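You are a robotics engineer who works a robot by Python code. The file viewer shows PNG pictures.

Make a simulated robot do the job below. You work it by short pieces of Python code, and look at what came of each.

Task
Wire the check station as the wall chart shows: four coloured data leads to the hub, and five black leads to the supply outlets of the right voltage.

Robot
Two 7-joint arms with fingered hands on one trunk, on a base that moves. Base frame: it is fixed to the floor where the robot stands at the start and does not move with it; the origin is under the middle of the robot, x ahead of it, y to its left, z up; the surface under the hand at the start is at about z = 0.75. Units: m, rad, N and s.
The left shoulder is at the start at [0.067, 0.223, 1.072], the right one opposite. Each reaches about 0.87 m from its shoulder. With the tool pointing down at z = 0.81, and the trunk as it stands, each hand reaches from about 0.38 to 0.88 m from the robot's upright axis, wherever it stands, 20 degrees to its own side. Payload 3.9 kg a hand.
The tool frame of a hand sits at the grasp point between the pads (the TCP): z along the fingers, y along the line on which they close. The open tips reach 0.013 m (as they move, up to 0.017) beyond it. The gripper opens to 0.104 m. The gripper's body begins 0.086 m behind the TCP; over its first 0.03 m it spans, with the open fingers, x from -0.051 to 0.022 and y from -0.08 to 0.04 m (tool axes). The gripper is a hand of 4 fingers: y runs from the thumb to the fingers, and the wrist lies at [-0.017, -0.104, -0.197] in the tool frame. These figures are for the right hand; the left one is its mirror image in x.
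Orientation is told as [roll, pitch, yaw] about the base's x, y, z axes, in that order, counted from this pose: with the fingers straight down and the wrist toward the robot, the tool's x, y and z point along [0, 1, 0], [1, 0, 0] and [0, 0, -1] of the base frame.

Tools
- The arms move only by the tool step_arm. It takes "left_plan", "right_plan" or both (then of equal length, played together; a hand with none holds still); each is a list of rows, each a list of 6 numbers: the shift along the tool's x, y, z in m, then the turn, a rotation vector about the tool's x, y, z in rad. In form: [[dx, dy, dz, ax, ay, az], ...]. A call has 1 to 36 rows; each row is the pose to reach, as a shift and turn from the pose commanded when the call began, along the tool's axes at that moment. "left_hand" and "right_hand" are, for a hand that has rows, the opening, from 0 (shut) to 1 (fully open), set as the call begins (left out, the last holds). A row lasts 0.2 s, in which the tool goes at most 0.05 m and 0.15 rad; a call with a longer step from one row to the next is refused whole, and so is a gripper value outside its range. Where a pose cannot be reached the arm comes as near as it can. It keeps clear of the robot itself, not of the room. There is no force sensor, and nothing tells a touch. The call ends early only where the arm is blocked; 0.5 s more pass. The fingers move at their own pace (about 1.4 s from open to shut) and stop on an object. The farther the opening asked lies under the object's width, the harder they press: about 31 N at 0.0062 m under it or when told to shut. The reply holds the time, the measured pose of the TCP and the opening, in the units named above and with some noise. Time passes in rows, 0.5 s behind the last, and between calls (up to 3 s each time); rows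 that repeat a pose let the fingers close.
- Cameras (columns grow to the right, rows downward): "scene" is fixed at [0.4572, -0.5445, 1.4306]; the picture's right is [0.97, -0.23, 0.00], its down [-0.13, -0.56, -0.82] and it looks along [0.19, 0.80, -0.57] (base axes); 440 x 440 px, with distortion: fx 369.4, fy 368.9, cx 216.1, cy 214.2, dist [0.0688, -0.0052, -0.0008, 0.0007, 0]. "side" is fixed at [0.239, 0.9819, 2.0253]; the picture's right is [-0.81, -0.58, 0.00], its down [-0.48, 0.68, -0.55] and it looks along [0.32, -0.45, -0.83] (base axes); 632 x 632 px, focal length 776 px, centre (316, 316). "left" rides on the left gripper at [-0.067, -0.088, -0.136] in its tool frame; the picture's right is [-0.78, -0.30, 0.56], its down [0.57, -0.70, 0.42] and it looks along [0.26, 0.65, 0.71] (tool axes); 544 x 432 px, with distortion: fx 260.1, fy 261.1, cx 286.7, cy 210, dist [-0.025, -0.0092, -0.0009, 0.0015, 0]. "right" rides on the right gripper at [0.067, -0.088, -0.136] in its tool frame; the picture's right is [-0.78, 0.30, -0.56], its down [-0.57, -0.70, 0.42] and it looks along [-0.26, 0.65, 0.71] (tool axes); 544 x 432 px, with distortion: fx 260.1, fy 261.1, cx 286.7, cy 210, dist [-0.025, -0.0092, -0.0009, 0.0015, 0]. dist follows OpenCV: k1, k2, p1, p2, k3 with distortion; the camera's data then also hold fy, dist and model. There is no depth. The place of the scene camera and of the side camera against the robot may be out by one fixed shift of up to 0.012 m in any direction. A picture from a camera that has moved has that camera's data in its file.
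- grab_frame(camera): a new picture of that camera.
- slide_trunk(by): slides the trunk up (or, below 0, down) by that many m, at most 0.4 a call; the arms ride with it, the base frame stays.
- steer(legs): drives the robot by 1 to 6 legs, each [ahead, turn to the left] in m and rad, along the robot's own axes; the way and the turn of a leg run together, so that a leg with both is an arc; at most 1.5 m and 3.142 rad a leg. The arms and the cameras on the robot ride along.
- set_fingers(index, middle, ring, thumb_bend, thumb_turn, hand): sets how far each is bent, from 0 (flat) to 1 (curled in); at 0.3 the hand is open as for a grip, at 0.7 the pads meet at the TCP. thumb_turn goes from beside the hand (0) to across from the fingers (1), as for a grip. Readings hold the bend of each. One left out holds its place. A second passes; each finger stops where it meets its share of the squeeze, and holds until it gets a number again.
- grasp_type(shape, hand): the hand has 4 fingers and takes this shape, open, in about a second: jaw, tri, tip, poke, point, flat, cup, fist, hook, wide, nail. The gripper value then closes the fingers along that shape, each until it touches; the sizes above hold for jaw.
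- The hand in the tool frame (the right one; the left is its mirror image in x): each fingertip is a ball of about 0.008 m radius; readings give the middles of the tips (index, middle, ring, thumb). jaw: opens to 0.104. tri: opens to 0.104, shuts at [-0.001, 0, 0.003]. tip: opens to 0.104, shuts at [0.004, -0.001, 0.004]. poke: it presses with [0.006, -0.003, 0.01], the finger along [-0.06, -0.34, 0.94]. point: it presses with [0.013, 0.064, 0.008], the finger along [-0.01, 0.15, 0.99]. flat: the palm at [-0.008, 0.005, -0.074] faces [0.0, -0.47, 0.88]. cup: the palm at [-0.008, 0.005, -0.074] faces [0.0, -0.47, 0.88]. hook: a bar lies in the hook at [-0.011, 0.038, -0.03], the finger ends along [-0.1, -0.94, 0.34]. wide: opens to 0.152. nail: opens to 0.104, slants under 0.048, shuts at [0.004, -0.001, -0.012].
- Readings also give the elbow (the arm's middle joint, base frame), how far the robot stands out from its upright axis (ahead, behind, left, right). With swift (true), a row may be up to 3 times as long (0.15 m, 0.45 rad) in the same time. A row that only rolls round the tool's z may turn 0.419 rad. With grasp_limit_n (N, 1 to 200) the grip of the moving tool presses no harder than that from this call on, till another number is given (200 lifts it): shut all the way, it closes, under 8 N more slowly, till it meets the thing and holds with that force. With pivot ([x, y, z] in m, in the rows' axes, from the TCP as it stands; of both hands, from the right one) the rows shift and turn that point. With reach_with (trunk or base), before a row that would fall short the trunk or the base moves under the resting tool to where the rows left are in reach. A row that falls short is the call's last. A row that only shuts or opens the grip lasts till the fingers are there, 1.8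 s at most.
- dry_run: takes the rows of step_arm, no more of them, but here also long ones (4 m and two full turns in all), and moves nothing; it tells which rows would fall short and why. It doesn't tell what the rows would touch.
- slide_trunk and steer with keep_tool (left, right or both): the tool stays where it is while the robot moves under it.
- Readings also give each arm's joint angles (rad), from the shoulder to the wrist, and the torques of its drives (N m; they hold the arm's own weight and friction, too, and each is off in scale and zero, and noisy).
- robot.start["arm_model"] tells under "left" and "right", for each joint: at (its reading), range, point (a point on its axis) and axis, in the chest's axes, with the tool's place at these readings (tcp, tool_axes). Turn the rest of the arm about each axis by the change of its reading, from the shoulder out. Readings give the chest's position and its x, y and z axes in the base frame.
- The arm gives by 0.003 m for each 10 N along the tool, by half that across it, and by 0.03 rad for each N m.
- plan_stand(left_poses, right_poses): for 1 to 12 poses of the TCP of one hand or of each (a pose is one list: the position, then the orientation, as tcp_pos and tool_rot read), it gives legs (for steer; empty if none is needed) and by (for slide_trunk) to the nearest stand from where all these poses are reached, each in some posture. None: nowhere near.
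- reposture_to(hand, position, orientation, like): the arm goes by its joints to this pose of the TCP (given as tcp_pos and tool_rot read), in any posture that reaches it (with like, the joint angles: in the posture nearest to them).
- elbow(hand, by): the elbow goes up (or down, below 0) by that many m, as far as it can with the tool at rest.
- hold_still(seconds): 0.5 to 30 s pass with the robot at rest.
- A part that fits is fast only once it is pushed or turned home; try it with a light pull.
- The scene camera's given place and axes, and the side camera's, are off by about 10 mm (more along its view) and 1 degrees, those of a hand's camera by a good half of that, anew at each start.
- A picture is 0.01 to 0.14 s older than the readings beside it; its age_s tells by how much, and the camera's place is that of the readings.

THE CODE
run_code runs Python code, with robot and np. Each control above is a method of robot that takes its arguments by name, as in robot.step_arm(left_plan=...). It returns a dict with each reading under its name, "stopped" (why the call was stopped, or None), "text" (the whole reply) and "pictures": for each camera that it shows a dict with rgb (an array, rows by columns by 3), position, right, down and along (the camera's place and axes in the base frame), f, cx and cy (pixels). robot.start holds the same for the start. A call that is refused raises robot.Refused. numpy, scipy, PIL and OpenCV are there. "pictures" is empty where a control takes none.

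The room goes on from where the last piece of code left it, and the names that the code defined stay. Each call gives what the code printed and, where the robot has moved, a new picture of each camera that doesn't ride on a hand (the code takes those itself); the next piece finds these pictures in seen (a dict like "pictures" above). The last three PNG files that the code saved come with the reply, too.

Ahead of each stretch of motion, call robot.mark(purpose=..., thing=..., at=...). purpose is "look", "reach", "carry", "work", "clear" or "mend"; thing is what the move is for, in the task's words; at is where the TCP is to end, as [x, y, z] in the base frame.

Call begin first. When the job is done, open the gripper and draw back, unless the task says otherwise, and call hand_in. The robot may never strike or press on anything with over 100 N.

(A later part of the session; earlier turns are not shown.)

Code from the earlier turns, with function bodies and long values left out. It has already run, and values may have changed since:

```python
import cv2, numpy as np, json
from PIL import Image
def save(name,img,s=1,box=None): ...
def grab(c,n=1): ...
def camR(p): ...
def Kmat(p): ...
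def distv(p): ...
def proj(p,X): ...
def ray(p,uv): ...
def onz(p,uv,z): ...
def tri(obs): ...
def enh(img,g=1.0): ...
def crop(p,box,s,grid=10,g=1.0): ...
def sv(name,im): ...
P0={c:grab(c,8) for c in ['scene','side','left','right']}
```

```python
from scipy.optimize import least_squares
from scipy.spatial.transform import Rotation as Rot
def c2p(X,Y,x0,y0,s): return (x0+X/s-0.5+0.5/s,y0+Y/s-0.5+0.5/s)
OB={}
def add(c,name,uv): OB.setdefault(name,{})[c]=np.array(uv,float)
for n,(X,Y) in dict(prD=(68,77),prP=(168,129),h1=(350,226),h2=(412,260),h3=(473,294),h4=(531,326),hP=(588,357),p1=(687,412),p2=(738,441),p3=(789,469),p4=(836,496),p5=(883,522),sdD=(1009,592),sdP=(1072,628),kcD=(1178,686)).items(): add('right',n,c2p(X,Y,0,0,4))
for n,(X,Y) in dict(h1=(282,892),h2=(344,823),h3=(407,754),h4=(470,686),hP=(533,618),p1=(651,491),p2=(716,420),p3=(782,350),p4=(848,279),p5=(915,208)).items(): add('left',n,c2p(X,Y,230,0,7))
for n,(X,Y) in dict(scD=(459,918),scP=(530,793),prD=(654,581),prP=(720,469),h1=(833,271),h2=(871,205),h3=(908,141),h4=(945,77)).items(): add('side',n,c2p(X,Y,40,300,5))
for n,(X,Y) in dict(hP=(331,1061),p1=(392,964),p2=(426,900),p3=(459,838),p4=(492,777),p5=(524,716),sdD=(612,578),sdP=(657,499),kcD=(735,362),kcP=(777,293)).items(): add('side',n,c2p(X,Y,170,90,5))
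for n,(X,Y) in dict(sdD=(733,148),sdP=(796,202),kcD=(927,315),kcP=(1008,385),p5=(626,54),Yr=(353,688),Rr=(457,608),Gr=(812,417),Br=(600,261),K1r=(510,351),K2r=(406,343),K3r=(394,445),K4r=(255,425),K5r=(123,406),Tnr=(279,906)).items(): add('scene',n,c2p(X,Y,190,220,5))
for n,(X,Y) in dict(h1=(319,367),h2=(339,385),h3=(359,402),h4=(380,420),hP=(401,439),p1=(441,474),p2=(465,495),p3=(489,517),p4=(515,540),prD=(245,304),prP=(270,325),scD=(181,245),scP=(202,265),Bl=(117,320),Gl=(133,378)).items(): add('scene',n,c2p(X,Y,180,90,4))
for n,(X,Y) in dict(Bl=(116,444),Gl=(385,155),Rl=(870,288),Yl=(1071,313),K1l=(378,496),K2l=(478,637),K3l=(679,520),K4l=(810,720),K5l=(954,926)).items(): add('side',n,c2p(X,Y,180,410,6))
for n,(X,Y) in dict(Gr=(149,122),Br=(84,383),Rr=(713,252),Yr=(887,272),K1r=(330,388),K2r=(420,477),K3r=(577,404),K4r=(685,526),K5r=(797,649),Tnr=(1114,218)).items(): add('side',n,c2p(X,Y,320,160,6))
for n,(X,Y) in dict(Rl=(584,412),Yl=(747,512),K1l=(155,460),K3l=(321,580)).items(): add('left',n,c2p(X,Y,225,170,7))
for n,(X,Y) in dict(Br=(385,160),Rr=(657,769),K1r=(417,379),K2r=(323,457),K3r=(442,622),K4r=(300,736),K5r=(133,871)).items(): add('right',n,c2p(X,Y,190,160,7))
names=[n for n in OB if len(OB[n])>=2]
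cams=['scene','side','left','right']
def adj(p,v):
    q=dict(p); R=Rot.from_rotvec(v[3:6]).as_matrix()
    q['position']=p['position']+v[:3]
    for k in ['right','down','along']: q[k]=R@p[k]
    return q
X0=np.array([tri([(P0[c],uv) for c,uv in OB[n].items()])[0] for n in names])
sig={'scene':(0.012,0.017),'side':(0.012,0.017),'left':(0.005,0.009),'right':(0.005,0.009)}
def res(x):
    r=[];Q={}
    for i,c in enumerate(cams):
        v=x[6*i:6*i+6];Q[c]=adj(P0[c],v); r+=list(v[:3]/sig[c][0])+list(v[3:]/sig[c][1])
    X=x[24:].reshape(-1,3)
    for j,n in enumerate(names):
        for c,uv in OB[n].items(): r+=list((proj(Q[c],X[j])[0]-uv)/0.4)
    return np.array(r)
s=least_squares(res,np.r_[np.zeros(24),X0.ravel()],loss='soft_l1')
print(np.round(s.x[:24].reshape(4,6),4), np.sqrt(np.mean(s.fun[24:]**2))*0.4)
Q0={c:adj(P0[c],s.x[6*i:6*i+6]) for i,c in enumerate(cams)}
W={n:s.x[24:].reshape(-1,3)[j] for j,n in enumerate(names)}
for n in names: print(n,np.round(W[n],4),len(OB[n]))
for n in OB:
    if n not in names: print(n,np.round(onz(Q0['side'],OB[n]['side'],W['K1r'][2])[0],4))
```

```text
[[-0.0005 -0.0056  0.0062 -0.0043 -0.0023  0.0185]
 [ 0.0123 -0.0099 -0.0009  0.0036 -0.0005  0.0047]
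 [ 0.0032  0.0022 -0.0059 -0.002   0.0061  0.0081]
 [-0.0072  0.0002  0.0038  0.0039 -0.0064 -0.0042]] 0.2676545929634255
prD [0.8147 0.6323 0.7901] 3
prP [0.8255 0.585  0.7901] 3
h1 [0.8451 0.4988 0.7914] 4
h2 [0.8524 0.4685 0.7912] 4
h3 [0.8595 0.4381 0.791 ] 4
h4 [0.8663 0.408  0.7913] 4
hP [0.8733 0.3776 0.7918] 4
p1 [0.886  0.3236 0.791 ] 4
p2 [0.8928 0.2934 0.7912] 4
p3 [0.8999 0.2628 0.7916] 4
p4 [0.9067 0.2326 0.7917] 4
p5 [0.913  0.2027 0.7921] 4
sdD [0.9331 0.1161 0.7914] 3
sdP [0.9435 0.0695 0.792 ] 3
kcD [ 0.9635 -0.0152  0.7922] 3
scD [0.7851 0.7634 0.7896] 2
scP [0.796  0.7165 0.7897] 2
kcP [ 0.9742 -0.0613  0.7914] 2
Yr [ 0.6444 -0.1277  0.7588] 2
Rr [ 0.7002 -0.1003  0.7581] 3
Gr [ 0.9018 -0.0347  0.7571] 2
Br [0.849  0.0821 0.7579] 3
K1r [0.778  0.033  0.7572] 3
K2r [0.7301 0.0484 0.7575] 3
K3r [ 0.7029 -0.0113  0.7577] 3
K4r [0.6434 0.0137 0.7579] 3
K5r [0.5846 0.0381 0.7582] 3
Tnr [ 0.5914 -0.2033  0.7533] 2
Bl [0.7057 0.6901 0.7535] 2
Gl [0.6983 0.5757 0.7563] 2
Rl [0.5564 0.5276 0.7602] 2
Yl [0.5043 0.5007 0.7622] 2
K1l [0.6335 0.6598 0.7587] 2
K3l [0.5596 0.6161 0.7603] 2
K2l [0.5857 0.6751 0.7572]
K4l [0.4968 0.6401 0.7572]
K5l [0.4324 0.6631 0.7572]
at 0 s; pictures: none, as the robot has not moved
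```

```python
import time, os
print(os.cpu_count())
SOCK=['scD','scP','prD','prP','h1','h2','h3','h4','hP','p1','p2','p3','p4','p5','sdD','sdP','kcD','kcP']
S=np.array([W[n] for n in SOCK]); c=S.mean(0); u_,s_,vt=np.linalg.svd(S[:,:2]-c[:2])
V=vt[0]*np.sign(vt[0][1]); TH=np.arctan2(-V[0],V[1]); print(np.degrees(TH))
def Rz(a): return Rot.from_rotvec([0,0,a]).as_matrix()
def Ry(a): return Rot.from_rotvec([0,a,0]).as_matrix()
def Rx(a): return Rot.from_rotvec([a,0,0]).as_matrix()
def totab(X): return np.array(X)@Rz(TH)
def fromtab(X): return np.array(X)@Rz(TH).T
for n in ['Bl','K2l','K4l','K5l']: W[n]=onz(Q0['side'],OB[n]['side'],0.758)[0]
for n in W: print(n,np.round(totab(W[n]),4))
for uv in [(347,617),(49,487),(505,196)]: print(np.round(totab(onz(Q0['side'],uv,0.752)[0]),3))
# device top corners
for nm,(X,Y,x0,y0) in dict(sc=(342,853,40,300),pr=(553,560,40,300),hub=(790,252,40,300),ps=(357,912,170,90),sd=(565,475,170,90),kc=(708,258,170,90)).items():
    d=ray(Q0['side'],c2p(X,Y,x0,y0,5))[0]; o=totab(Q0['side']['position']); d=totab(d); t=(0.9357-o[0])/d[0]; print(nm,np.round(o+t*d,3))
AM=robot.start['arm_model']
R0=np.array([[0,1,0],[1,0,0],[0,0,-1.]]).T
def rodr(a,t):
    K=np.array([[0,-a[2],a[1]],[a[2],0,-a[0]],[-a[1],a[0],0]]); return np.eye(3)+np.sin(t)*K+(1-np.cos(t))*K@K
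for h in AM:
    m=AM[h]; m['A']=np.array(m['axis'])/np.linalg.norm(m['axis'],axis=1,keepdims=True); m['P']=np.array(m['point']); m['lo'],m['hi']=np.array(m['range']).T
def fk(h,q):
    m=AM[h]; R=np.eye(3); t=np.zeros(3); ax=[];pt=[]
    for i in range(7):
        ax.append(R@m['A'][i]); pt.append(R@m['P'][i]+t)
        Ri=rodr(m['A'][i],q[i]-m['at'][i]); t=R@(m['P'][i]-Ri@m['P'][i])+t; R=R@Ri
    p=R@np.array(m['tcp'])+t; Rt=R@np.array(m['tool_axes']).T
    return p,Rt,np.array(ax),np.array(pt)
for h in AM:
    p,Rt,ax,pt=fk(h,np.zeros(7)); print(h,np.round(p,3),np.round(Rt,2),np.round(ax,2),np.round(pt,3),sep='\n')
r=robot.grab_frame(camera='left'); print(r['text'])
```

```text
2
12.907616057096055
prD [0.9353 0.4344 0.7901]
prP [0.9354 0.3858 0.7901]
h1 [0.9352 0.2975 0.7914]
h2 [0.9355 0.2663 0.7912]
h3 [0.9357 0.2351 0.791 ]
h4 [0.9356 0.2042 0.7913]
hP [0.9356 0.173  0.7918]
p1 [0.9359 0.1175 0.791 ]
p2 [0.9358 0.0866 0.7912]
p3 [0.9358 0.0551 0.7916]
p4 [0.9357 0.0242 0.7917]
p5 [ 0.9352 -0.0064  0.7921]
sdD [ 0.9355 -0.0953  0.7914]
sdP [ 0.9352 -0.143   0.792 ]
kcD [ 0.9358 -0.23    0.7922]
scD [0.9358 0.5687 0.7896]
scP [0.936  0.5206 0.7897]
kcP [ 0.9359 -0.2774  0.7914]
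Yr [ 0.5995 -0.2684  0.7588]
Rr [ 0.6601 -0.2542  0.7581]
Gr [ 0.8712 -0.2352  0.7571]
Br [ 0.8459 -0.1097  0.7579]
K1r [ 0.7657 -0.1416  0.7572]
K2r [ 0.7225 -0.1159  0.7575]
K3r [ 0.6826 -0.1681  0.7577]
K4r [ 0.6302 -0.1304  0.7579]
K5r [ 0.5783 -0.0934  0.7582]
Tnr [ 0.531  -0.3303  0.7533]
Bl [0.8407 0.5163 0.758 ]
Gl [0.8092 0.4052 0.7563]
Rl [0.6602 0.39   0.7602]
Yl [0.6034 0.3754 0.7622]
K1l [0.7649 0.5016 0.7587]
K3l [0.6831 0.4756 0.7603]
K2l [0.7215 0.5274 0.758 ]
K4l [0.6271 0.5132 0.758 ]
K5l [0.5695 0.55   0.758 ]
[0.527 0.62  0.752]
[1.077 0.62  0.752]
[ 0.532 -0.331  0.752]
sc [0.936 0.594 0.903]
pr [0.936 0.473 0.878]
hub [0.936 0.318 0.836]
ps [0.936 0.139 0.847]
sd [ 0.936 -0.057  0.892]
kc [ 0.936 -0.201  0.88 ]
left
[ 0.035  0.268 -0.85 ]
[[ 0.   0.8 -0.6]
 [ 1.  -0.   0. ]
 [-0.  -0.6 -0.8]]
[[ 0.   -0.96 -0.3 ]
 [ 1.    0.    0.  ]
 [-0.   -0.    1.  ]
 [-0.   -1.   -0.  ]
 [-0.    0.    1.  ]
 [-0.   -1.    0.  ]
 [ 0.   -0.    1.  ]]
[[ 0.07   0.153  0.   ]
 [ 0.07   0.223  0.   ]
 [ 0.07   0.223 -0.087]
 [ 0.1    0.223 -0.289]
 [ 0.07   0.223 -0.398]
 [ 0.07   0.284 -0.63 ]
 [ 0.07   0.284 -0.685]]
right
[ 0.035 -0.268 -0.85 ]
[[-0.   0.8 -0.6]
 [ 1.   0.  -0. ]
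 [ 0.  -0.6 -0.8]]
[[ 0.   -0.96  0.3 ]
 [-1.   -0.   -0.  ]
 [ 0.    0.   -1.  ]
 [ 0.   -1.   -0.  ]
 [ 0.   -0.   -1.  ]
 [ 0.   -1.   -0.  ]
 [ 0.    0.   -1.  ]]
[[ 0.07  -0.154  0.   ]
 [ 0.07  -0.223  0.   ]
 [ 0.07  -0.223 -0.087]
 [ 0.099 -0.223 -0.289]
 [ 0.07  -0.223 -0.398]
 [ 0.07  -0.285 -0.63 ]
 [ 0.07  -0.285 -0.685]]
taken
at 0 s; pictures: none, as the robot has not moved
```

```python
def toolR(h,psi,th):
    # psi: plug heading in base frame ; th: fingers tilted toward the plug's tip
    f=np.array([np.cos(psi),np.sin(psi),0]); ez=np.array([0,0,1.])
    z=-np.cos(th)*ez+np.sin(th)*f; x=np.cos(th)*f+np.sin(th)*ez
    if h=='left': x=-x
    return np.array([x,np.cross(z,x),z]).T
def rv(R):
    return cv2.Rodrigues(np.ascontiguousarray(R))[0].ravel()
def ik(h,p,R,q0,it=40,cent=0.0):
    m=AM[h]; q=np.array(q0,float); mid=(m['lo']+m['hi'])/2; half=(m['hi']-m['lo'])/2
    for k in range(it):
        pp,RR,ax,pt=fk(h,q); e=np.r_[p-pp,0.3*rv(R@RR.T)]
        err=np.linalg.norm(e)
        if err<3e-4 and (cent==0 or k>it//2): break
        J=np.r_[np.cross(ax,pp-pt).T,0.3*ax.T]
        Jp=J.T@np.linalg.inv(J@J.T+(1e-4+0.05*err*err)*np.eye(6))
        dq=Jp@e
        if cent and k<it//2:
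            g=-cent*((q-mid)/half)**5; dq+=g-Jp@(J@g)
        n=np.abs(dq).max()
        if n>0.5: dq*=0.5/n
        q=np.clip(q+dq,m['lo'],m['hi'])
    return q,err
def margin(h,q):
    m=AM[h]; return min((q-m['lo']).min(),(m['hi']-q).min())
def tochest(stand,p,R):
    x,y,hd,z=stand; Rb=Rz(hd); return Rb.T@(p-np.array([x,y,z])),Rb.T@R
rng=np.random.default_rng(0)
def bestik(h,stand,p,R,n=8):
    pc,Rc=tochest(stand,p,R); best=(-1,None)
    for i in range(n):
        q0=np.array([0.8,0.6,0,1.3,0,0,0])+rng.uniform(-1,1,7)*np.array([0.6,0.5,0.8,0.5,2.5,1.5,2.5])
        q,e=ik(h,pc,Rc,q0,50,0.5)
        if e<2e-3 and margin(h,q)>best[0]: best=(margin(h,q),q)
    return best
t=time.time()
st=np.r_[fromtab([0.24,0.146,0])[:2],TH,1.07]
for th in np.radians([5,35]):
  for h in ['right','left']:
    print('---',h,np.degrees(th))
    for n in ['Bl','K5l','Yl','Gr','K5r','Yr']:
        m,q=bestik(h,st,W[n],toolR(h,TH+(np.pi/2 if n[-1]=='l' else -np.pi/2),th),5); print(n,round(m,2),None if q is None else np.round(q,1))
    for n in ['scD','prP','h1','hP','p1','p5','sdD','kcP']:
        m,q=bestik(h,st,W[n]-fromtab([0.025,0,0]),toolR(h,TH,th),5); print(n,round(m,2),None if q is None else np.round(q,1))
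print(time.time()-t)
```

```text
--- right 5.0
Bl -1 None
K5l -1 None
Yl 0.37 [ 1.4  0.  -1.6  1.8  0.6 -1.6  2.2]
Gr -1 None
K5r 0.26 [ 1.2  1.3 -1.4  2.3  2.  -1.6 -2. ]
Yr 0.3 [ 1.   1.6 -1.5  1.7 -1.4  1.7  0.3]
scD -1 None
prP -1 None
h1 -1 None
hP -1 None
p1 0.27 [ 1.6  0.1 -1.7  0.8  1.4 -1.7  2.6]
p5 0.34 [ 1.6  0.6 -1.7  1.3  1.4 -1.7  2.6]
sdD 0.22 [ 0.9 -0.2  0.2  1.  -0.9 -1.8  1.6]
kcP 0.43 [ 0.9  0.   0.5  1.  -0.9 -1.6  1.3]
--- left 5.0
Bl 0.08 [ 1.4  0.2  1.9  0.5  1.3  1.9 -0.5]
K5l 0.32 [ 0.9  1.7 -1.4  1.8 -1.4  1.7  0.3]
Yl 0.35 [ 1.2  1.3 -1.5  2.2  2.  -1.6 -2. ]
Gr -1 None
K5r 0.15 [ 0.5 -0.2 -1.3  1.6 -0.3 -1.8  1.5]
Yr -1 None
scD 0.39 [ 0.8  0.1  0.4  1.  -0.7 -1.6  1.4]
prP 0.31 [ 1.4  0.8 -1.6  1.4  1.2 -1.7  2.5]
h1 0.42 [ 1.6  0.5 -1.8  0.8 -1.7  1.6 -0.9]
hP 0.21 [ 1.6  0.  -1.7  0.2 -1.8  1.7 -1. ]
p1 -1 None
p5 -1 None
sdD -1 None
kcP -1 None
--- right 35.0
Bl 0.0 [ 1.4 -0.4 -1.6  0.5  0.8 -0.5  1.9]
K5l 0.04 [ 1.9 -0.4 -1.7  1.1 -2.3  1.  -0.6]
Yl 0.42 [ 0.2  0.  -1.2  1.9 -0.3 -1.3  1.6]
Gr -1 None
K5r -1 None
Yr 0.23 [ 1.4  1.4 -1.9  1.7 -1.5  1.8  0.8]
scD -1 None
prP -1 None
h1 -1 None
hP 0.13 [ 0.9 -0.3 -0.6  0.8 -0.5 -1.8  2.5]
p1 0.18 [ 0.7 -0.2 -0.5  1.  -0.6 -1.7  2.4]
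p5 0.34 [ 0.5 -0.1 -0.4  1.3 -0.7 -1.7  2.2]
sdD 0.39 [ 0.5  0.1 -0.3  1.5 -0.6 -1.6  2.1]
kcP 0.54 [ 1.4  1.3 -1.6  1.5 -2.3  1.1 -0.6]
--- left 35.0
Bl 0.14 [ 1.4  0.1  1.7  0.5  1.1  1.9 -0.2]
K5l 0.23 [ 1.3  1.4 -1.9  1.8 -1.6  1.8  0.9]
Yl 0.31 [ 1.6  0.9 -1.9  2.   2.  -1.7 -1.6]
Gr -1 None
K5r 0.39 [ 0.2 -0.  -1.3  1.9 -0.4 -1.3  1.6]
Yr 0.03 [ 1.9 -0.4 -1.7  1.  -2.2  0.9 -0.7]
scD 0.56 [ 0.4  0.2  0.1  1.5 -0.5 -1.3  1.7]
prP 0.65 [ 1.6  0.9 -1.9  1.4 -2.2  1.4 -0.3]
h1 0.6 [ 1.7  0.6 -1.9  1.3 -2.   1.4 -0.2]
hP 0.18 [ 0.8 -0.2 -0.5  1.  -0.6 -1.7  2.4]
p1 0.13 [ 0.9 -0.3 -0.6  0.8 -0.5 -1.8  2.5]
p5 -1 None
sdD -1 None
kcP -1 None
3.9700992107391357
at 0 s; pictures: none, as the robot has not moved
```

```python
def ikb(h,stand,p,R,branch=1,n=3):
    pc,Rc=tochest(stand,p,R); best=(-1,None)
    seeds=[[1.5,0.7,-1.5,1.4,-2.0,1.4,-0.6],[1.7,0.2,-1.4,1.0,-2.0,1.2,-1.6]] if branch==1 else [[0.5,0.1,-0.5,1.4,-0.5,-1.5,1.8],[1.5,0.5,-1.6,1.3,1.2,-1.5,2.3]]
    for q0 in seeds:
        q,e=ik(h,pc,Rc,q0,40,0.5)
        if e<2e-3 and margin(h,q)>best[0]: best=(margin(h,q),q)
    return best
th=np.radians(18)
tg=['Bl','Gl','K2l','Yl','K5l','scD','prD','h1','h3','hP','p1','p3','p5','sdD','kcP']
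print('            ',' '.join('%5s'%n for n in tg))
for u0,v0 in [(0.28,0.146),(0.28,0.4),(0.28,0.6)]:
  for d in [-20,0,20,40,60]:
    st=np.r_[fromtab([u0,v0,0])[:2],TH+np.radians(d),1.07]
    out=[]
    for n in tg:
        if n in SOCK: m,q=ikb('right',st,W[n]-fromtab([0.025,0,0]),toolR('right',TH,th))
        else: m,q=ikb('right',st,W[n],toolR('right',TH+np.pi/2,th))
        out.append('%5.2f'%m)
    print(u0,v0,'%3d'%d,' '.join(out))
ps=[robot.grab_frame(camera='right')['pictures']['right'] for i in range(5)]
for p in ps: print(p['position'],p['along'])
for z in (0.2,0.3):
    print([np.round(onz(Q0['side'],uv,z)[0],2) for uv in [(527,520),(540,470),(545,570),(571,507)]])
print('leg',np.round(totab(onz(Q0['side'],(599,320),0)[0]),2),'chair',[np.round(totab(onz(Q0['side'],uv,z)[0]),2) for uv,z in [((545,308),0.03),((605,210),0.45)]],'left table',np.round(totab(onz(Q0['side'],(130,597),0.72)[0]),2))
```

```text
Bl    Gl   K2l    Yl   K5l   scD   prD    h1    h3    hP    p1    p3    p5   sdD   kcP
0.28 0.146 -20 -1.00 -1.00 -1.00  0.16 -1.00 -1.00 -1.00 -1.00 -1.00 -1.00 -1.00  0.30  0.50  0.62  0.79
0.28 0.146   0 -1.00  0.46  0.02  0.41 -1.00 -1.00 -1.00 -1.00  0.16  0.39  0.44  0.48  0.51  0.55  0.72
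0.28 0.146  20  0.57  0.68  0.50  0.55  0.23 -1.00 -1.00  0.30  0.36  0.39  0.41  0.42  0.43  0.48  0.71
0.28 0.146  40  0.72  0.53  0.74  0.31  0.60 -1.00  0.21  0.32  0.34  0.33  0.34  0.36  0.44  0.50  0.28
0.28 0.146  60  0.58  0.35  0.60  0.07  0.61 -1.00  0.27  0.29  0.30  0.36  0.49  0.35  0.22  0.11  0.22
0.28 0.4 -20  0.45  0.75  0.50  0.20  0.34 -1.00 -1.00  0.34  0.53  0.61  0.66  0.71  0.77  0.84 -1.00
0.28 0.4   0  0.69  0.53  0.56 -1.00  0.46 -1.00  0.38  0.48  0.51  0.54  0.58  0.63  0.70  0.79  0.69
0.28 0.4  20  0.51  0.34  0.35 -1.00  0.28  0.28  0.39  0.42  0.43  0.47  0.53  0.63  0.73  0.65  0.75
0.28 0.4  40  0.35  0.10  0.07 -1.00  0.10  0.32  0.34  0.37  0.47  0.53  0.42  0.33  0.28  0.30  0.55
0.28 0.4  60  0.15 -1.00 -1.00 -1.00 -1.00  0.29  0.35  0.33  0.20  0.12  0.10  0.13  0.20  0.20  0.44
0.28 0.6 -20  0.91  0.78  0.53  0.15  0.07 -1.00  0.53  0.67  0.73  0.79  0.84  0.71  0.46 -1.00 -1.00
0.28 0.6   0  0.67  0.58  0.24 -1.00 -1.00  0.44  0.51  0.59  0.65  0.72  0.78  0.82  0.89  0.58 -1.00
0.28 0.6  20  0.40  0.36 -1.00 -1.00 -1.00  0.41  0.44  0.56  0.67  0.71  0.66  0.64  0.66  0.79 -1.00
0.28 0.6  40  0.21  0.07 -1.00  0.04 -1.00  0.34  0.47  0.38  0.31  0.28  0.29  0.34  0.43  0.41 -1.00
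0.28 0.6  60 -1.00  0.18 -1.00 -1.00 -1.00  0.50  0.20  0.10  0.15  0.22  0.26 -1.00  0.27  0.08 -1.00
[0.4116 0.1323 1.2506] [ 0.6476 -0.2643 -0.7147]
[0.4116 0.1323 1.2506] [ 0.6476 -0.2643 -0.7147]
[0.4116 0.1323 1.2506] [ 0.6476 -0.2643 -0.7147]
[0.4116 0.1323 1.2506] [ 0.6476 -0.2643 -0.7147]
[0.4116 0.1323 1.2506] [ 0.6476 -0.2643 -0.7147]
[array([0.2 , 0.18, 0.2 ]), array([0.24, 0.04, 0.2 ]), array([0.12, 0.26, 0.2 ]), array([0.13, 0.09, 0.2 ])]
[array([0.21, 0.22, 0.3 ]), array([0.24, 0.1 , 0.3 ]), array([0.12, 0.3 , 0.3 ]), array([0.14, 0.14, 0.3 ])]
leg [ 0.17 -0.67  0.  ] chair [array([ 0.33, -0.62,  0.03]), array([ 0.29, -0.68,  0.45])] left table [0.87 0.72 0.72]
at 0 s; pictures: none, as the robot has not moved
```

```python
from scipy.ndimage import gaussian_filter
class Patch:
    def __init__(s,p,box,ss=4,blur=0.6):
        s.p=p; x0,y0,x1,y1=s.box=[int(v) for v in box]; s.ss=ss; s.blur=blur
        s.w=x1-x0; s.h=y1-y0
        xs=x0+(np.arange(s.w*ss)+0.5)/ss-0.5; ys=y0+(np.arange(s.h*ss)+0.5)/ss-0.5
        gx,gy=np.meshgrid(xs,ys)
        jit=np.random.default_rng(1).uniform(-0.5,0.5,(gx.size,2))/ss
        s.d=ray(p,np.c_[gx.ravel(),gy.ravel()]+jit).astype(np.float32); s.o=np.array(p['position'],float)
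        s.img=(p['flt'] if 'flt' in p else p['rgb'].astype(np.float32))[y0:y1,x0:x1]
    def labels(s,prims):
        T=np.full(len(s.d),9.,np.float32); L=np.zeros(len(s.d),np.int16)
        for pr in prims:
            if pr[0]=='poly':
                _,N,D,lab=pr   # N.x<=D
                nd=s.d@N.T.astype(np.float32); num=(D-N@s.o).astype(np.float32)
                with np.errstate(divide='ignore',invalid='ignore'): t=num/nd
                te=np.where(nd<0,t,-9); k=te.argmax(1); ten=te[np.arange(len(k)),k]; tex=np.where(nd>0,t,9).min(1)
                hit=(ten<tex)&(ten<T)&(ten>0); T[hit]=ten[hit]; L[hit]=np.array(lab)[k[hit]]
            else:
                _,a,b,r,lab=pr  # capsule (approx depth)
                ab=(b-a); oa=s.o-a; dab=s.d@ab.astype(np.float32); doa=s.d@oa.astype(np.float32); ll=ab@ab
                u=np.clip((oa@ab-doa*dab)/np.maximum(ll-dab*dab,1e-12),0,1) if ll>0 else np.zeros(len(dab),np.float32)
                c=(-oa).astype(np.float32)[None]+u[:,None]*ab.astype(np.float32); tc=(c*s.d).sum(1); q=c-tc[:,None]*s.d; d2=(q*q).sum(1)
                t=tc-np.sqrt(np.maximum(r*r-d2,0)); hit=(d2<r*r)&(t<T); T[hit]=t[hit]; L[hit]=lab
        return L.reshape(s.h*s.ss,s.w*s.ss)
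    def cover(s,L,nl):
        out=[]
        for k in range(nl):
            c=cv2.resize((L==k).astype(np.float32),(s.w,s.h),interpolation=cv2.INTER_AREA)
            out.append(cv2.GaussianBlur(c,(0,0),s.blur,borderType=cv2.BORDER_REPLICATE) if s.blur>0.2 else c)
        return np.stack(out,-1)
    def fit(s,prims,nl,mask=None):
        C=s.cover(s.labels(prims),nl).reshape(-1,nl)
        gx,gy=np.meshgrid(np.linspace(-1,1,s.w),np.linspace(-1,1,s.h))
        A=np.c_[C,C[:,0]*gx.ravel(),C[:,0]*gy.ravel()]; Y=s.img.reshape(-1,3)
        w=np.ones(len(A)) if mask is None else mask.ravel().astype(float)
        Aw=A*w[:,None]
        col=np.linalg.solve(Aw.T@Aw+1e-2*np.eye(A.shape[1]),Aw.T@(Y*w[:,None])+1e-2*Y.mean(0))
        s.syn=(A@col).reshape(s.h,s.w,3); s.col=col
        return ((A@col-Y)*w[:,None]).ravel()
def boxp(c,R,half,lab):
    N=np.r_[R.T,-R.T]; return ('poly',N,N@c+np.r_[half,half],lab)
def plugprims(c,R,dm,kind):
    L,Wd,T,ml,mw,mt=dm[:6]; f=R[:,0]
    pr=[boxp(c,R,np.array([L,Wd,T])/2,[1,2,3,1,2,3])]
    if kind=='usb': pr.append(boxp(c+f*(L+ml)/2,R,np.array([ml,mw,mt])/2,[4,4,5,4,4,5]))
    else: pr.append(('cap',c+f*L/2,c+f*(L/2+ml-mw/2),mw/2,4))
    pr.append(('cap',c-f*L/2,c-f*(L/2+0.006),0.003,6))
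    pr.append(('cap',c-f*L/2,c-f*(L/2+0.04)-R[:,2]*0.002,0.0019,6))
    return pr
def gn(fun,x0,steps,it=8,verbose=False):
    x=np.array(x0,float); steps=np.array(steps,float); r=fun(x); lam=1e-3
    for k in range(it):
        J=np.stack([(fun(x+np.eye(len(x))[i]*steps[i])-fun(x-np.eye(len(x))[i]*steps[i]))/2 for i in range(len(x))],1)
        H=J.T@J; g=J.T@r; ok=False
        for tr in range(4):
            dx=-np.linalg.solve(H+lam*np.diag(np.diag(H))+1e-9*np.eye(len(x)),g); 
            for sc in (1.5,1.0):
                r2=fun(x+sc*dx*steps)
                if r2@r2<r@r: x=x+sc*dx*steps; r=r2; ok=True; break
            if ok: lam/=3; break
            lam=lam*10+0.05
        if not ok or np.abs(dx).max()<0.05: break
    fun(x)
    return x,np.sqrt(np.mean(r*r))
t=time.time(); ims=[]
for n,kind,d0 in [('Yr','usb',[.032,.017,.009,.011,.012,.005]),('Rr','usb',[.032,.017,.009,.011,.012,.005]),('K5r','bar',[.032,.012,.011,.011,.005,.005]),('K4r','bar',[.032,.012,.011,.011,.005,.005])]:
    cs=[c for c in OB[n]]; PT=[]
    for c in cs:
        u,v=np.round(OB[n][c]).astype(int); PT.append(Patch(Q0[c],(u-13,v-14,u+13,v+14),5,{'side':0.45,'scene':0.9,'right':0.9}[c]))
    def fun(x):
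        out=[]
        for i,pt in enumerate(PT):
            off=camR(pt.p)[:2].T@x[7+2*i:9+2*i]
            out.append(pt.fit(plugprims(W[n]+off,Rz(x[0]),x[1:7],kind),7))
        return np.concatenate(out)
    x,e=gn(fun,np.r_[TH-np.pi/2,d0,np.zeros(2*len(cs))],[0.03]+[0.001]*6+[0.0005]*(2*len(cs)),8)
    print(n,np.round(np.degrees(x[0]-TH),1),np.round(x[1:]*1000,1),round(e,2))
    row=np.hstack([np.hstack([pt.img,pt.syn]) for pt in PT]); ims.append(np.pad(row,((0,0),(0,156-row.shape[1]),(0,0))))
print(time.time()-t)
sv('a.png',cv2.resize(enh(np.vstack(ims)),None,fx=7,fy=7,interpolation=cv2.INTER_NEAREST))
```

```text
Yr -90.3 [28.  16.5  7.4  8.9 11.7  1.5 -0.6  1.8  0.2  0.5] 6.62
Rr -90.4 [26.4 16.3  7.5 10.4 12.2  1.8 -0.6  0.7 -0.3  0.9 -1.7  0.2] 6.0
K5r -88.9 [25.8 11.1  8.9  9.9  5.6  5.   0.7  1.1 -0.3 -0.3 -0.3  0.1] 8.58
K4r -90.0 [26.4 10.6  8.9  6.8 -4.   5.   0.6  1.4 -0.2  0.1 -0.9 -0.2] 12.49
20.752636671066284
at 0 s; pictures: a.png
```

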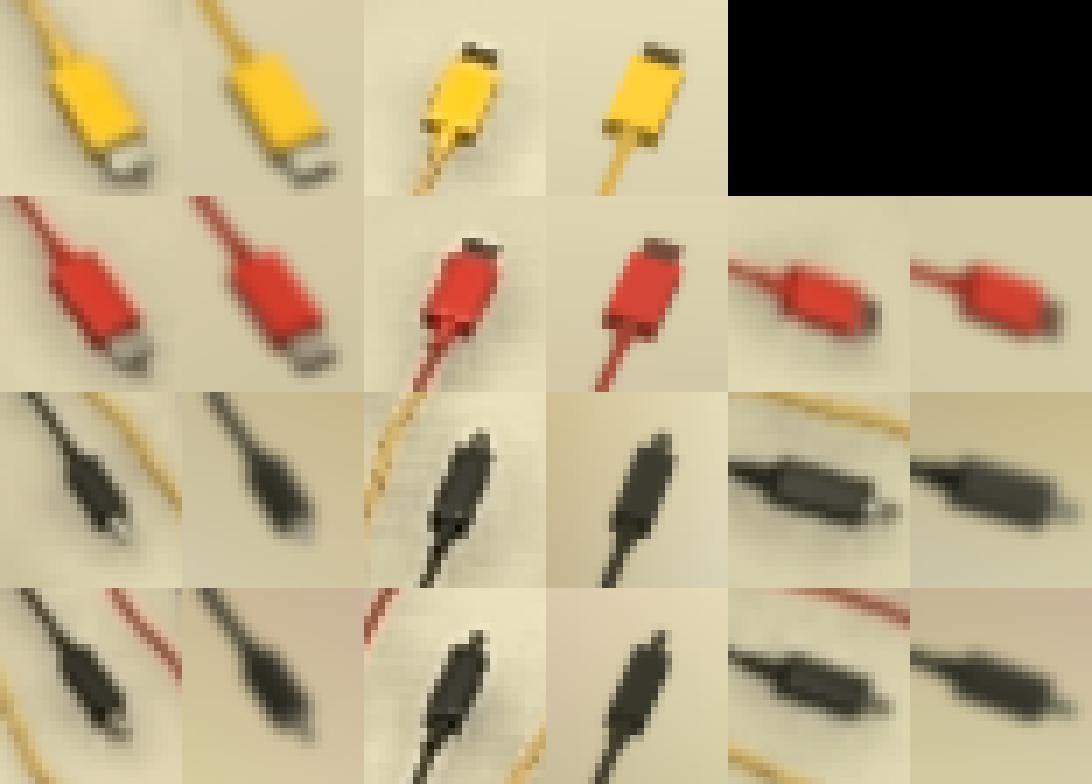

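```python
sv('a.png',crop(P0['scene'],(0,0,260,260),4,20,0.7))
for uv in [(57,416),(165,304),(0,416),(243,430),(218,343)]:
    print(uv,[np.round(totab(onz(Q0['left'],uv,z)[0]),2) for z in (0.7,0.75)])
for uv in [(190,158),(135,170),(150,108)]:
    print(uv,[np.round(totab(onz(Q0['scene'],uv,z)[0]),2) for z in (0.7,0.75)])
tg=['Bl','Gl','K1l','h4','scD','scP']
res_=[]
for u0 in (0.22,0.27):
 for v0 in (0.35,0.45,0.55):
  for d in [0,15,30]:
   for zt in (1.07,1.15):
    st=np.r_[fromtab([u0,v0,0])[:2],TH+np.radians(d),zt]; ms=[]
    for n in tg:
        m=[]
        for th in np.radians([0,15]):
            if n in SOCK: m.append(ikb('right',st,W[n]-fromtab([0.02,0,0]),toolR('right',TH,th))[0])
            else: m.append(ikb('right',st,W[n],toolR('right',TH+np.pi/2,th))[0])
        ms.append(m)
    ms=np.array(ms); res_.append((ms.min(),u0,v0,d,zt,np.round(ms[:,0],2),np.round(ms[:,1],2)))
for r in sorted(res_,key=lambda r:-r[0])[:12]: print(r)
```

```text
(57, 416) [array([0.88, 1.43, 0.7 ]), array([0.82, 1.3 , 0.75])]
(165, 304) [array([0.87, 0.84, 0.7 ]), array([0.81, 0.78, 0.75])]
(0, 416) [array([1.19, 2.08, 0.7 ]), array([1.09, 1.88, 0.75])]
(243, 430) [array([0.49, 0.71, 0.7 ]), array([0.48, 0.67, 0.75])]
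(218, 343) [array([0.66, 0.71, 0.7 ]), array([0.63, 0.67, 0.75])]
(190, 158) [array([0.85, 0.74, 0.7 ]), array([0.82, 0.64, 0.75])]
(135, 170) [array([0.6 , 0.73, 0.7 ]), array([0.58, 0.64, 0.75])]
(150, 108) [array([0.88, 1.42, 0.7 ]), array([0.84, 1.28, 0.75])]
(np.float64(0.2527811608548065), 0.22, 0.55, 15, 1.07, array([0.67, 0.55, 0.46, 0.52, 0.25, 0.3 ]), array([0.67, 0.58, 0.41, 0.64, 0.39, 0.43]))
(np.float64(0.23739826182636303), 0.27, 0.55, 15, 1.07, array([0.57, 0.36, 0.29, 0.48, 0.28, 0.32]), array([0.52, 0.38, 0.24, 0.6 , 0.39, 0.41]))
(np.float64(0.23182964555804553), 0.22, 0.55, 30, 1.07, array([0.54, 0.38, 0.26, 0.56, 0.3 , 0.33]), array([0.52, 0.43, 0.23, 0.72, 0.39, 0.41]))
(np.float64(0.20615289561354033), 0.22, 0.45, 30, 1.07, array([0.65, 0.42, 0.42, 0.44, 0.21, 0.26]), array([0.57, 0.4 , 0.33, 0.55, 0.34, 0.37]))
(np.float64(0.19250949715223342), 0.22, 0.55, 30, 1.15, array([0.44, 0.36, 0.3 , 0.69, 0.38, 0.42]), array([0.39, 0.28, 0.19, 0.84, 0.48, 0.5 ]))
(np.float64(0.1860021515213628), 0.27, 0.55, 15, 1.15, array([0.44, 0.33, 0.31, 0.6 , 0.35, 0.39]), array([0.35, 0.37, 0.19, 0.72, 0.46, 0.48]))
(np.float64(0.17599130619522096), 0.27, 0.45, 30, 1.07, array([0.53, 0.25, 0.29, 0.41, 0.24, 0.28]), array([0.44, 0.22, 0.18, 0.52, 0.33, 0.36]))
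(np.float64(0.14391550968138533), 0.27, 0.45, 30, 1.15, array([0.46, 0.29, 0.38, 0.55, 0.31, 0.35]), array([0.28, 0.17, 0.14, 0.64, 0.4 , 0.43]))
(np.float64(0.059092824058067706), 0.27, 0.55, 30, 1.07, array([0.36, 0.2 , 0.1 , 0.56, 0.31, 0.32]), array([0.33, 0.24, 0.06, 0.61, 0.37, 0.38]))
(np.float64(0.03797959761343517), 0.27, 0.55, 30, 1.15, array([0.35, 0.24, 0.22, 0.69, 0.39, 0.41]), array([0.26, 0.04, 0.07, 0.78, 0.45, 0.47]))
(np.float64(-1.0), 0.22, 0.35, 0, 1.07, array([ 0.51,  0.81,  0.63,  0.35, -1.  , -1.  ]), array([ 0.68,  0.72,  0.75,  0.51, -1.  , -1.  ]))
(np.float64(-1.0), 0.22, 0.35, 0, 1.15, array([ 0.37,  0.72,  0.52, -1.  , -1.  , -1.  ]), array([ 0.55,  0.57,  0.62,  0.6 , -1.  , -1.  ]))
at 0 s; pictures: a.png
```

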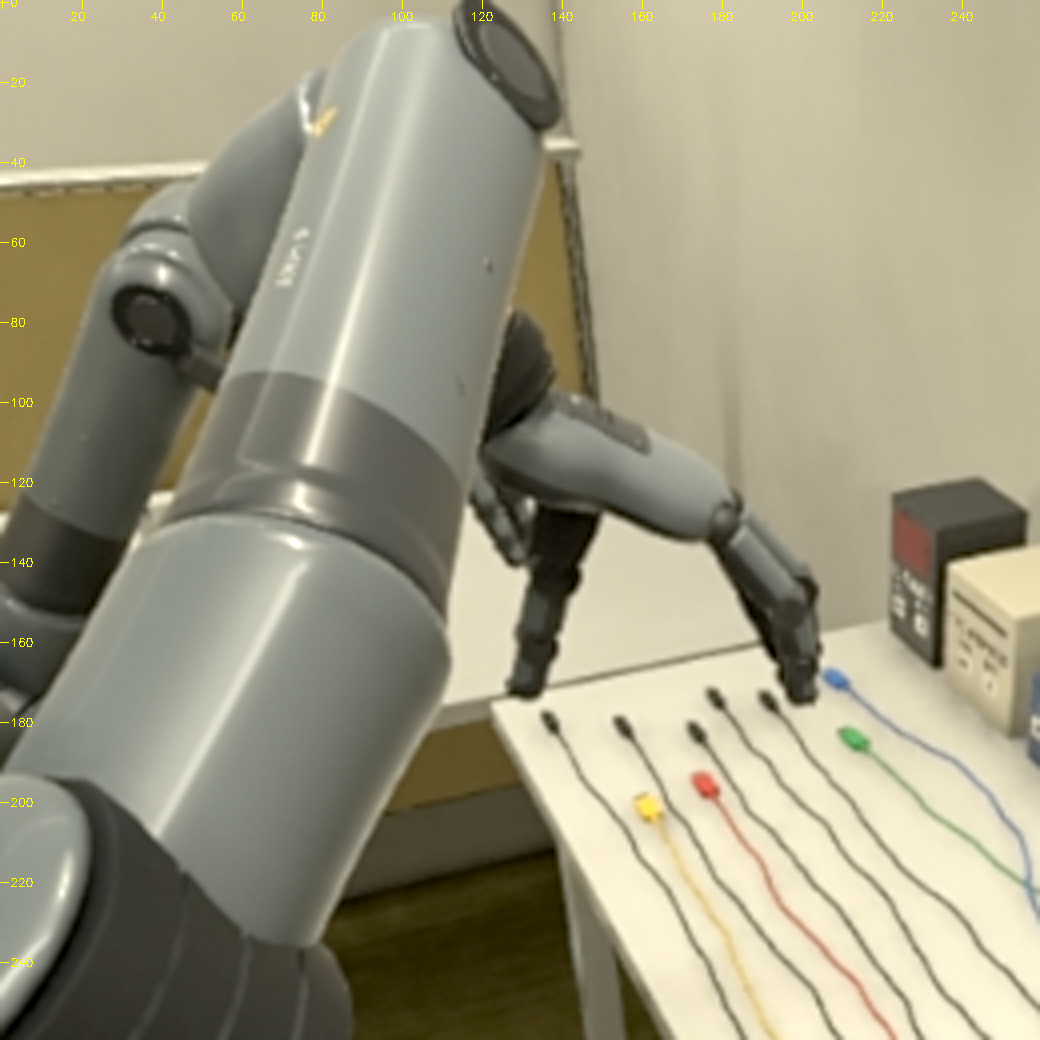

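```python
def ikb(h,stand,p,R,branch=1):
    pc,Rc=tochest(stand,p,R); best=(-1,None)
    seeds=[[1.5,0.7,-1.5,1.4,-2.0,1.4,-0.6]] if branch==1 else [[0.6,0.1,-0.3,1.2,-0.6,-1.5,1.6],[1.5,0.5,-1.6,1.3,1.2,-1.5,2.3]]
    for q0 in seeds:
        q,e=ik(h,pc,Rc,q0,40,0.5)
        if e<2e-3 and margin(h,q)>best[0]: best=(margin(h,q),q)
    return best
tg=['Bl','Gl','K1l','h4','scD','scP']
for br in (1,2):
  res_=[]
  for u0 in (0.2,0.25,0.3):
   for v0 in (0.34,0.41):
    for d in [15,30,45]:
     for zt in (1.03,1.11):
      st=np.r_[fromtab([u0,v0,0])[:2],TH+np.radians(d),zt]; ms=[]; th=np.radians(8)
      for n in tg:
        if n in SOCK: ms.append(ikb('right',st,W[n]-fromtab([0.02,0,0]),toolR('right',TH,th),br)[0])
        else: ms.append(ikb('right',st,W[n],toolR('right',TH+np.pi/2,th),br)[0])
      ms=np.array(ms); res_.append((round(float(ms.min()),2),u0,v0,d,zt,np.round(ms,2)))
  for r in sorted(res_,key=lambda r:-r[0])[:8]: print(br,r)
sv('a.png',crop(P0['side'],(400,300,632,632),3,20,0.6))
```

```text
1 (0.34, 0.2, 0.41, 45, 1.11, array([0.53, 0.4 , 0.36, 0.64, 0.34, 0.37]))
1 (0.29, 0.25, 0.41, 30, 1.11, array([0.51, 0.38, 0.42, 0.5 , 0.29, 0.34]))
1 (0.28, 0.25, 0.34, 45, 1.11, array([0.51, 0.31, 0.39, 0.51, 0.28, 0.32]))
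1 (0.25, 0.2, 0.41, 45, 1.03, array([0.55, 0.32, 0.27, 0.5 , 0.25, 0.27]))
1 (0.22, 0.25, 0.41, 30, 1.03, array([0.59, 0.29, 0.33, 0.37, 0.22, 0.26]))
1 (0.22, 0.25, 0.41, 45, 1.11, array([0.45, 0.23, 0.22, 0.65, 0.34, 0.36]))
1 (0.22, 0.3, 0.41, 30, 1.11, array([0.46, 0.22, 0.3 , 0.47, 0.31, 0.34]))
1 (0.2, 0.25, 0.34, 45, 1.03, array([0.53, 0.21, 0.29, 0.37, 0.2 , 0.24]))
2 (0.25, 0.2, 0.41, 45, 1.11, array([0.55, 0.31, 0.33, 0.46, 0.25, 0.27]))
2 (0.22, 0.2, 0.34, 45, 1.11, array([0.56, 0.4 , 0.48, 0.37, 0.22, 0.23]))
2 (0.18, 0.2, 0.34, 45, 1.03, array([0.41, 0.27, 0.29, 0.37, 0.18, 0.19]))
2 (0.18, 0.2, 0.41, 30, 1.03, array([0.48, 0.34, 0.31, 0.33, 0.18, 0.19]))
2 (0.17, 0.2, 0.41, 45, 1.03, array([0.36, 0.17, 0.21, 0.48, 0.21, 0.23]))
2 (0.15, 0.25, 0.34, 45, 1.11, array([0.51, 0.27, 0.38, 0.24, 0.17, 0.15]))
2 (0.13, 0.25, 0.41, 30, 1.11, array([0.55, 0.33, 0.4 , 0.27, 0.14, 0.13]))
2 (0.13, 0.25, 0.41, 45, 1.11, array([0.42, 0.18, 0.23, 0.33, 0.14, 0.13]))
at 0 s; pictures: a.png
```

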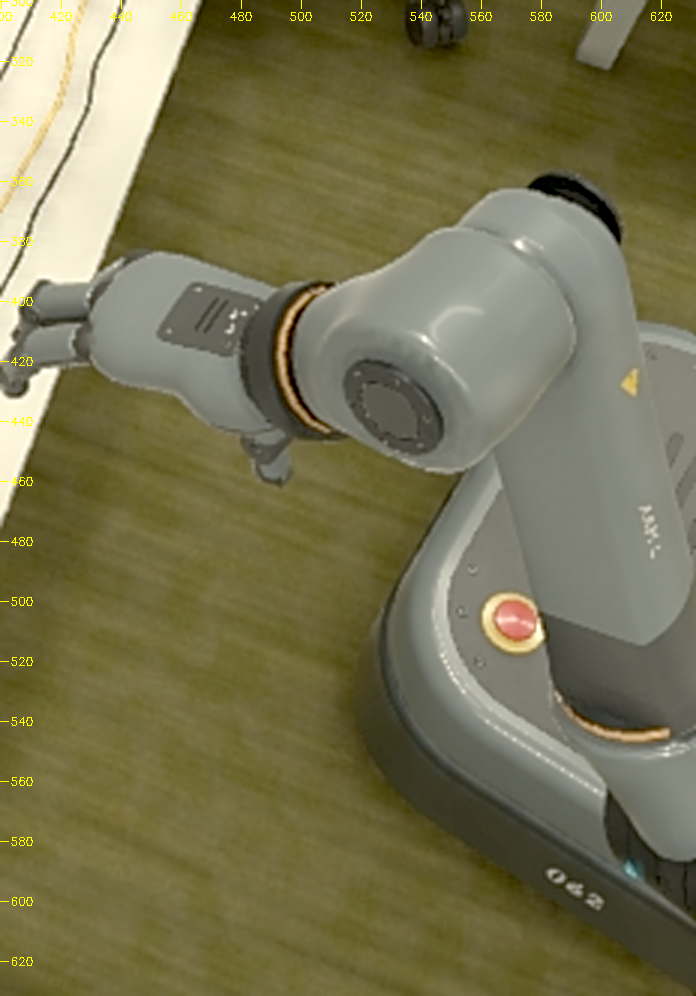

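```python
LAST={}; LOG=[]
def upd(r):
    global LAST
    LAST=r; LOG.append({k:v for k,v in r.items() if k not in('pictures',)})
    if r.get('stopped'): print('STOPPED:',r['stopped'])
    return r
upd(robot.start)
def rpy2R(a): return Rz(a[2])@Ry(a[1])@Rx(a[0])@R0
def R2rpy(R): return Rot.from_matrix(R@R0.T).as_euler('xyz')
def meas(h,r=None):
    r=r or LAST; return np.array(r[h+'_tcp_pos'],float),rpy2R(r[h+'_tool_rot'])
def arcend(st,legs):
    x,y,a=st
    for s,t in legs:
        ch=s*np.sinc(t/2/np.pi); x+=ch*np.cos(a+t/2); y+=ch*np.sin(a+t/2); a+=t
    return np.array([x,y,a])
goal=np.r_[fromtab([0.24,0.36,0])[:2],TH+np.radians(42)]
s=least_squares(lambda x: arcend([0,0,0],[[0.08,x[0]],[x[1],x[2]]])-goal,[1.5,0.35,-0.5])
legs=[[0.08,float(s.x[0])],[float(s.x[1]),float(s.x[2])]]; print(legs,goal)
robot.mark(purpose='reach',thing='left plug of the blue data lead',at=[float(v) for v in W['Bl']])
r=upd(robot.steer(legs=legs)); print(r['text'])
```

```text
[[0.08, 1.6106287335085763], [0.37444520259961633, -0.6523100488913431]] [0.15351888 0.40451447 0.95831868]
clock: 6.9
left_tcp_pos: [-0.0223, 0.9903, 1.0042]
left_tool_rot: [0.0, -0.001, 0.961]
left_width: 0.1037
left_shape: jaw
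left_bend: [0.3, 0.3, 0.3, 0.3, 0.98]
left_fingertips: [[-0.0119, 0.0588, 0.0025], [0.011, 0.0599, 0.0042], [0.035, 0.06, -0.0003], [0.0002, -0.0607, 0.0021]]
left_joint angles: [-0.124, 0.934, 0.909, 2.32, 1.283, -1.888, 0.197]
left_joint torques: [3.55, 15.1, 7.76, 2.2, -0.28, 0.57, 0.07]
left_elbow: [-0.195, 0.7281, 0.9179]
right_tcp_pos: [0.3891, 0.8576, 1.1141]
right_tool_rot: [0.0, 0.0, 0.959]
right_width: 0.1037
right_shape: jaw
right_bend: [0.3, 0.3, 0.3, 0.3, 0.98]
right_fingertips: [[0.0119, 0.0586, 0.0029], [-0.0105, 0.0605, 0.0044], [-0.035, 0.0599, -0.0007], [-0.0003, -0.0596, 0.0013]]
right_joint angles: [1.874, 0.724, -1.038, 1.55, -1.796, 1.719, -1.953]
right_joint torques: [14.99, 4.9, 8.03, -2.48, -0.05, -0.29, 0.06]
right_elbow: [0.5824, 0.5314, 1.2175]
trunk travel left (down, up): [-0.525, 0.415]
robot x, y, heading: [0.153, 0.4065, 0.955]
stands out: [0.578, 0.244, 0.54, 0.347]
chest position: [0.1535, 0.4106, 1.0715]
chest axes: [[0.5743, 0.8186, 0.0003], [-0.8186, 0.5743, -0.0004], [-0.0005, 0.0, 1.0]]
at 7 s; pictures: scene, side
```

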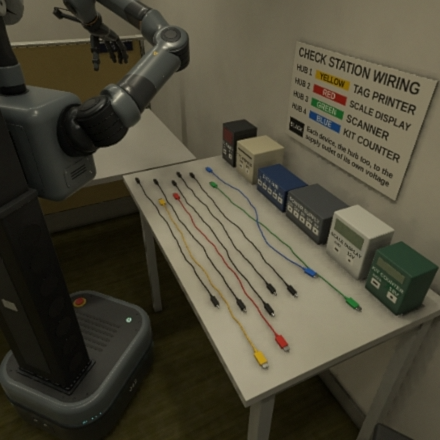

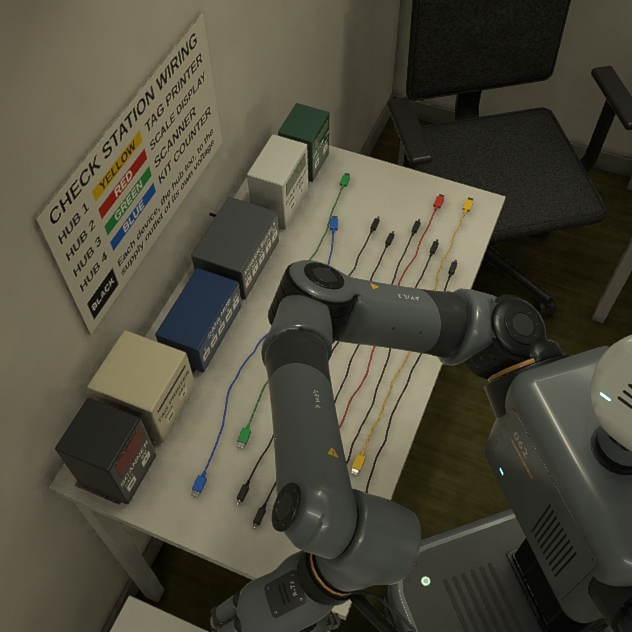

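```python
VIEWS=[]
def look(h,n=6,tag=''):
    p=grab(h,n); p['hand']=h; p['tool']=meas(h); p['tag']=tag; p['tips']=np.array(LAST[h+'_fingertips']); p['id']=len(VIEWS); p['bend']=LAST[h+'_bend']; VIEWS.append(p)
    return p
def mount(p):
    t,R=p['tool']; return R.T@(p['position']-t),camR(p)@R
for h in ['left','right']:
    p=P0[h]; p['hand']=h; p['tool']=meas(h,robot.start); p['tag']='start'; p['id']=len(VIEWS); p['tips']=np.array(robot.start[h+'_fingertips']); VIEWS.append(p)
pa=look('right',tag='standA'); pl=look('left',1,tag='standA')
for p in VIEWS: print(p['hand'],np.round(mount(p)[0],4),np.round(mount(p)[1][2],4))
robot.mark(purpose='reach',thing='left plug of the blue data lead',at=[float(v) for v in W['Bl']])
r=upd(robot.grasp_type(shape='nail',hand='right'))
for k in r:
    if k.startswith('right'): print(k,r[k])
pb=look('right',tag='standA nail')
print(np.round(mount(pb)[0],4),pb['position']-pa['position'])
sv('a.png',crop(pb,(0,0,544,432),2,40,0.7))
sv('b.png',crop(pa,(200,100,460,400),3,20,0.6))
```

```text
left [-0.0661 -0.0884 -0.137 ] [0.2633 0.6482 0.7145]
right [ 0.0679 -0.09   -0.1367] [-0.2643  0.6483  0.7141]
right [ 0.0687 -0.0901 -0.1365] [-0.2648  0.6467  0.7153]
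left [-0.0666 -0.0893 -0.1384] [0.2635 0.6466 0.7158]
right_tcp_pos [0.3876, 0.8557, 1.1137]
right_tool_rot [0.0, -0.001, 0.959]
right_width 0.0981
right_shape nail
right_bend [0.32, 0.9, 0.92, 0.3, 0.98]
right_fingertips [[0.0123, 0.0579, 0.0032], [-0.0102, -0.0031, -0.0426], [-0.031, -0.0072, -0.0485], [-0.0003, -0.0596, 0.0013]]
right_joint angles [1.874, 0.724, -1.038, 1.55, -1.796, 1.719, -1.953]
right_joint torques [15.65, 5.16, 8.31, -2.85, -0.01, -0.29, 0.0]
right_elbow [0.5834, 0.5311, 1.218]
[ 0.0675 -0.0869 -0.1371] [ 1.3e-03 -1.0e-04  1.0e-04]
at 8 s; pictures: scene, side, a.png, b.png
```

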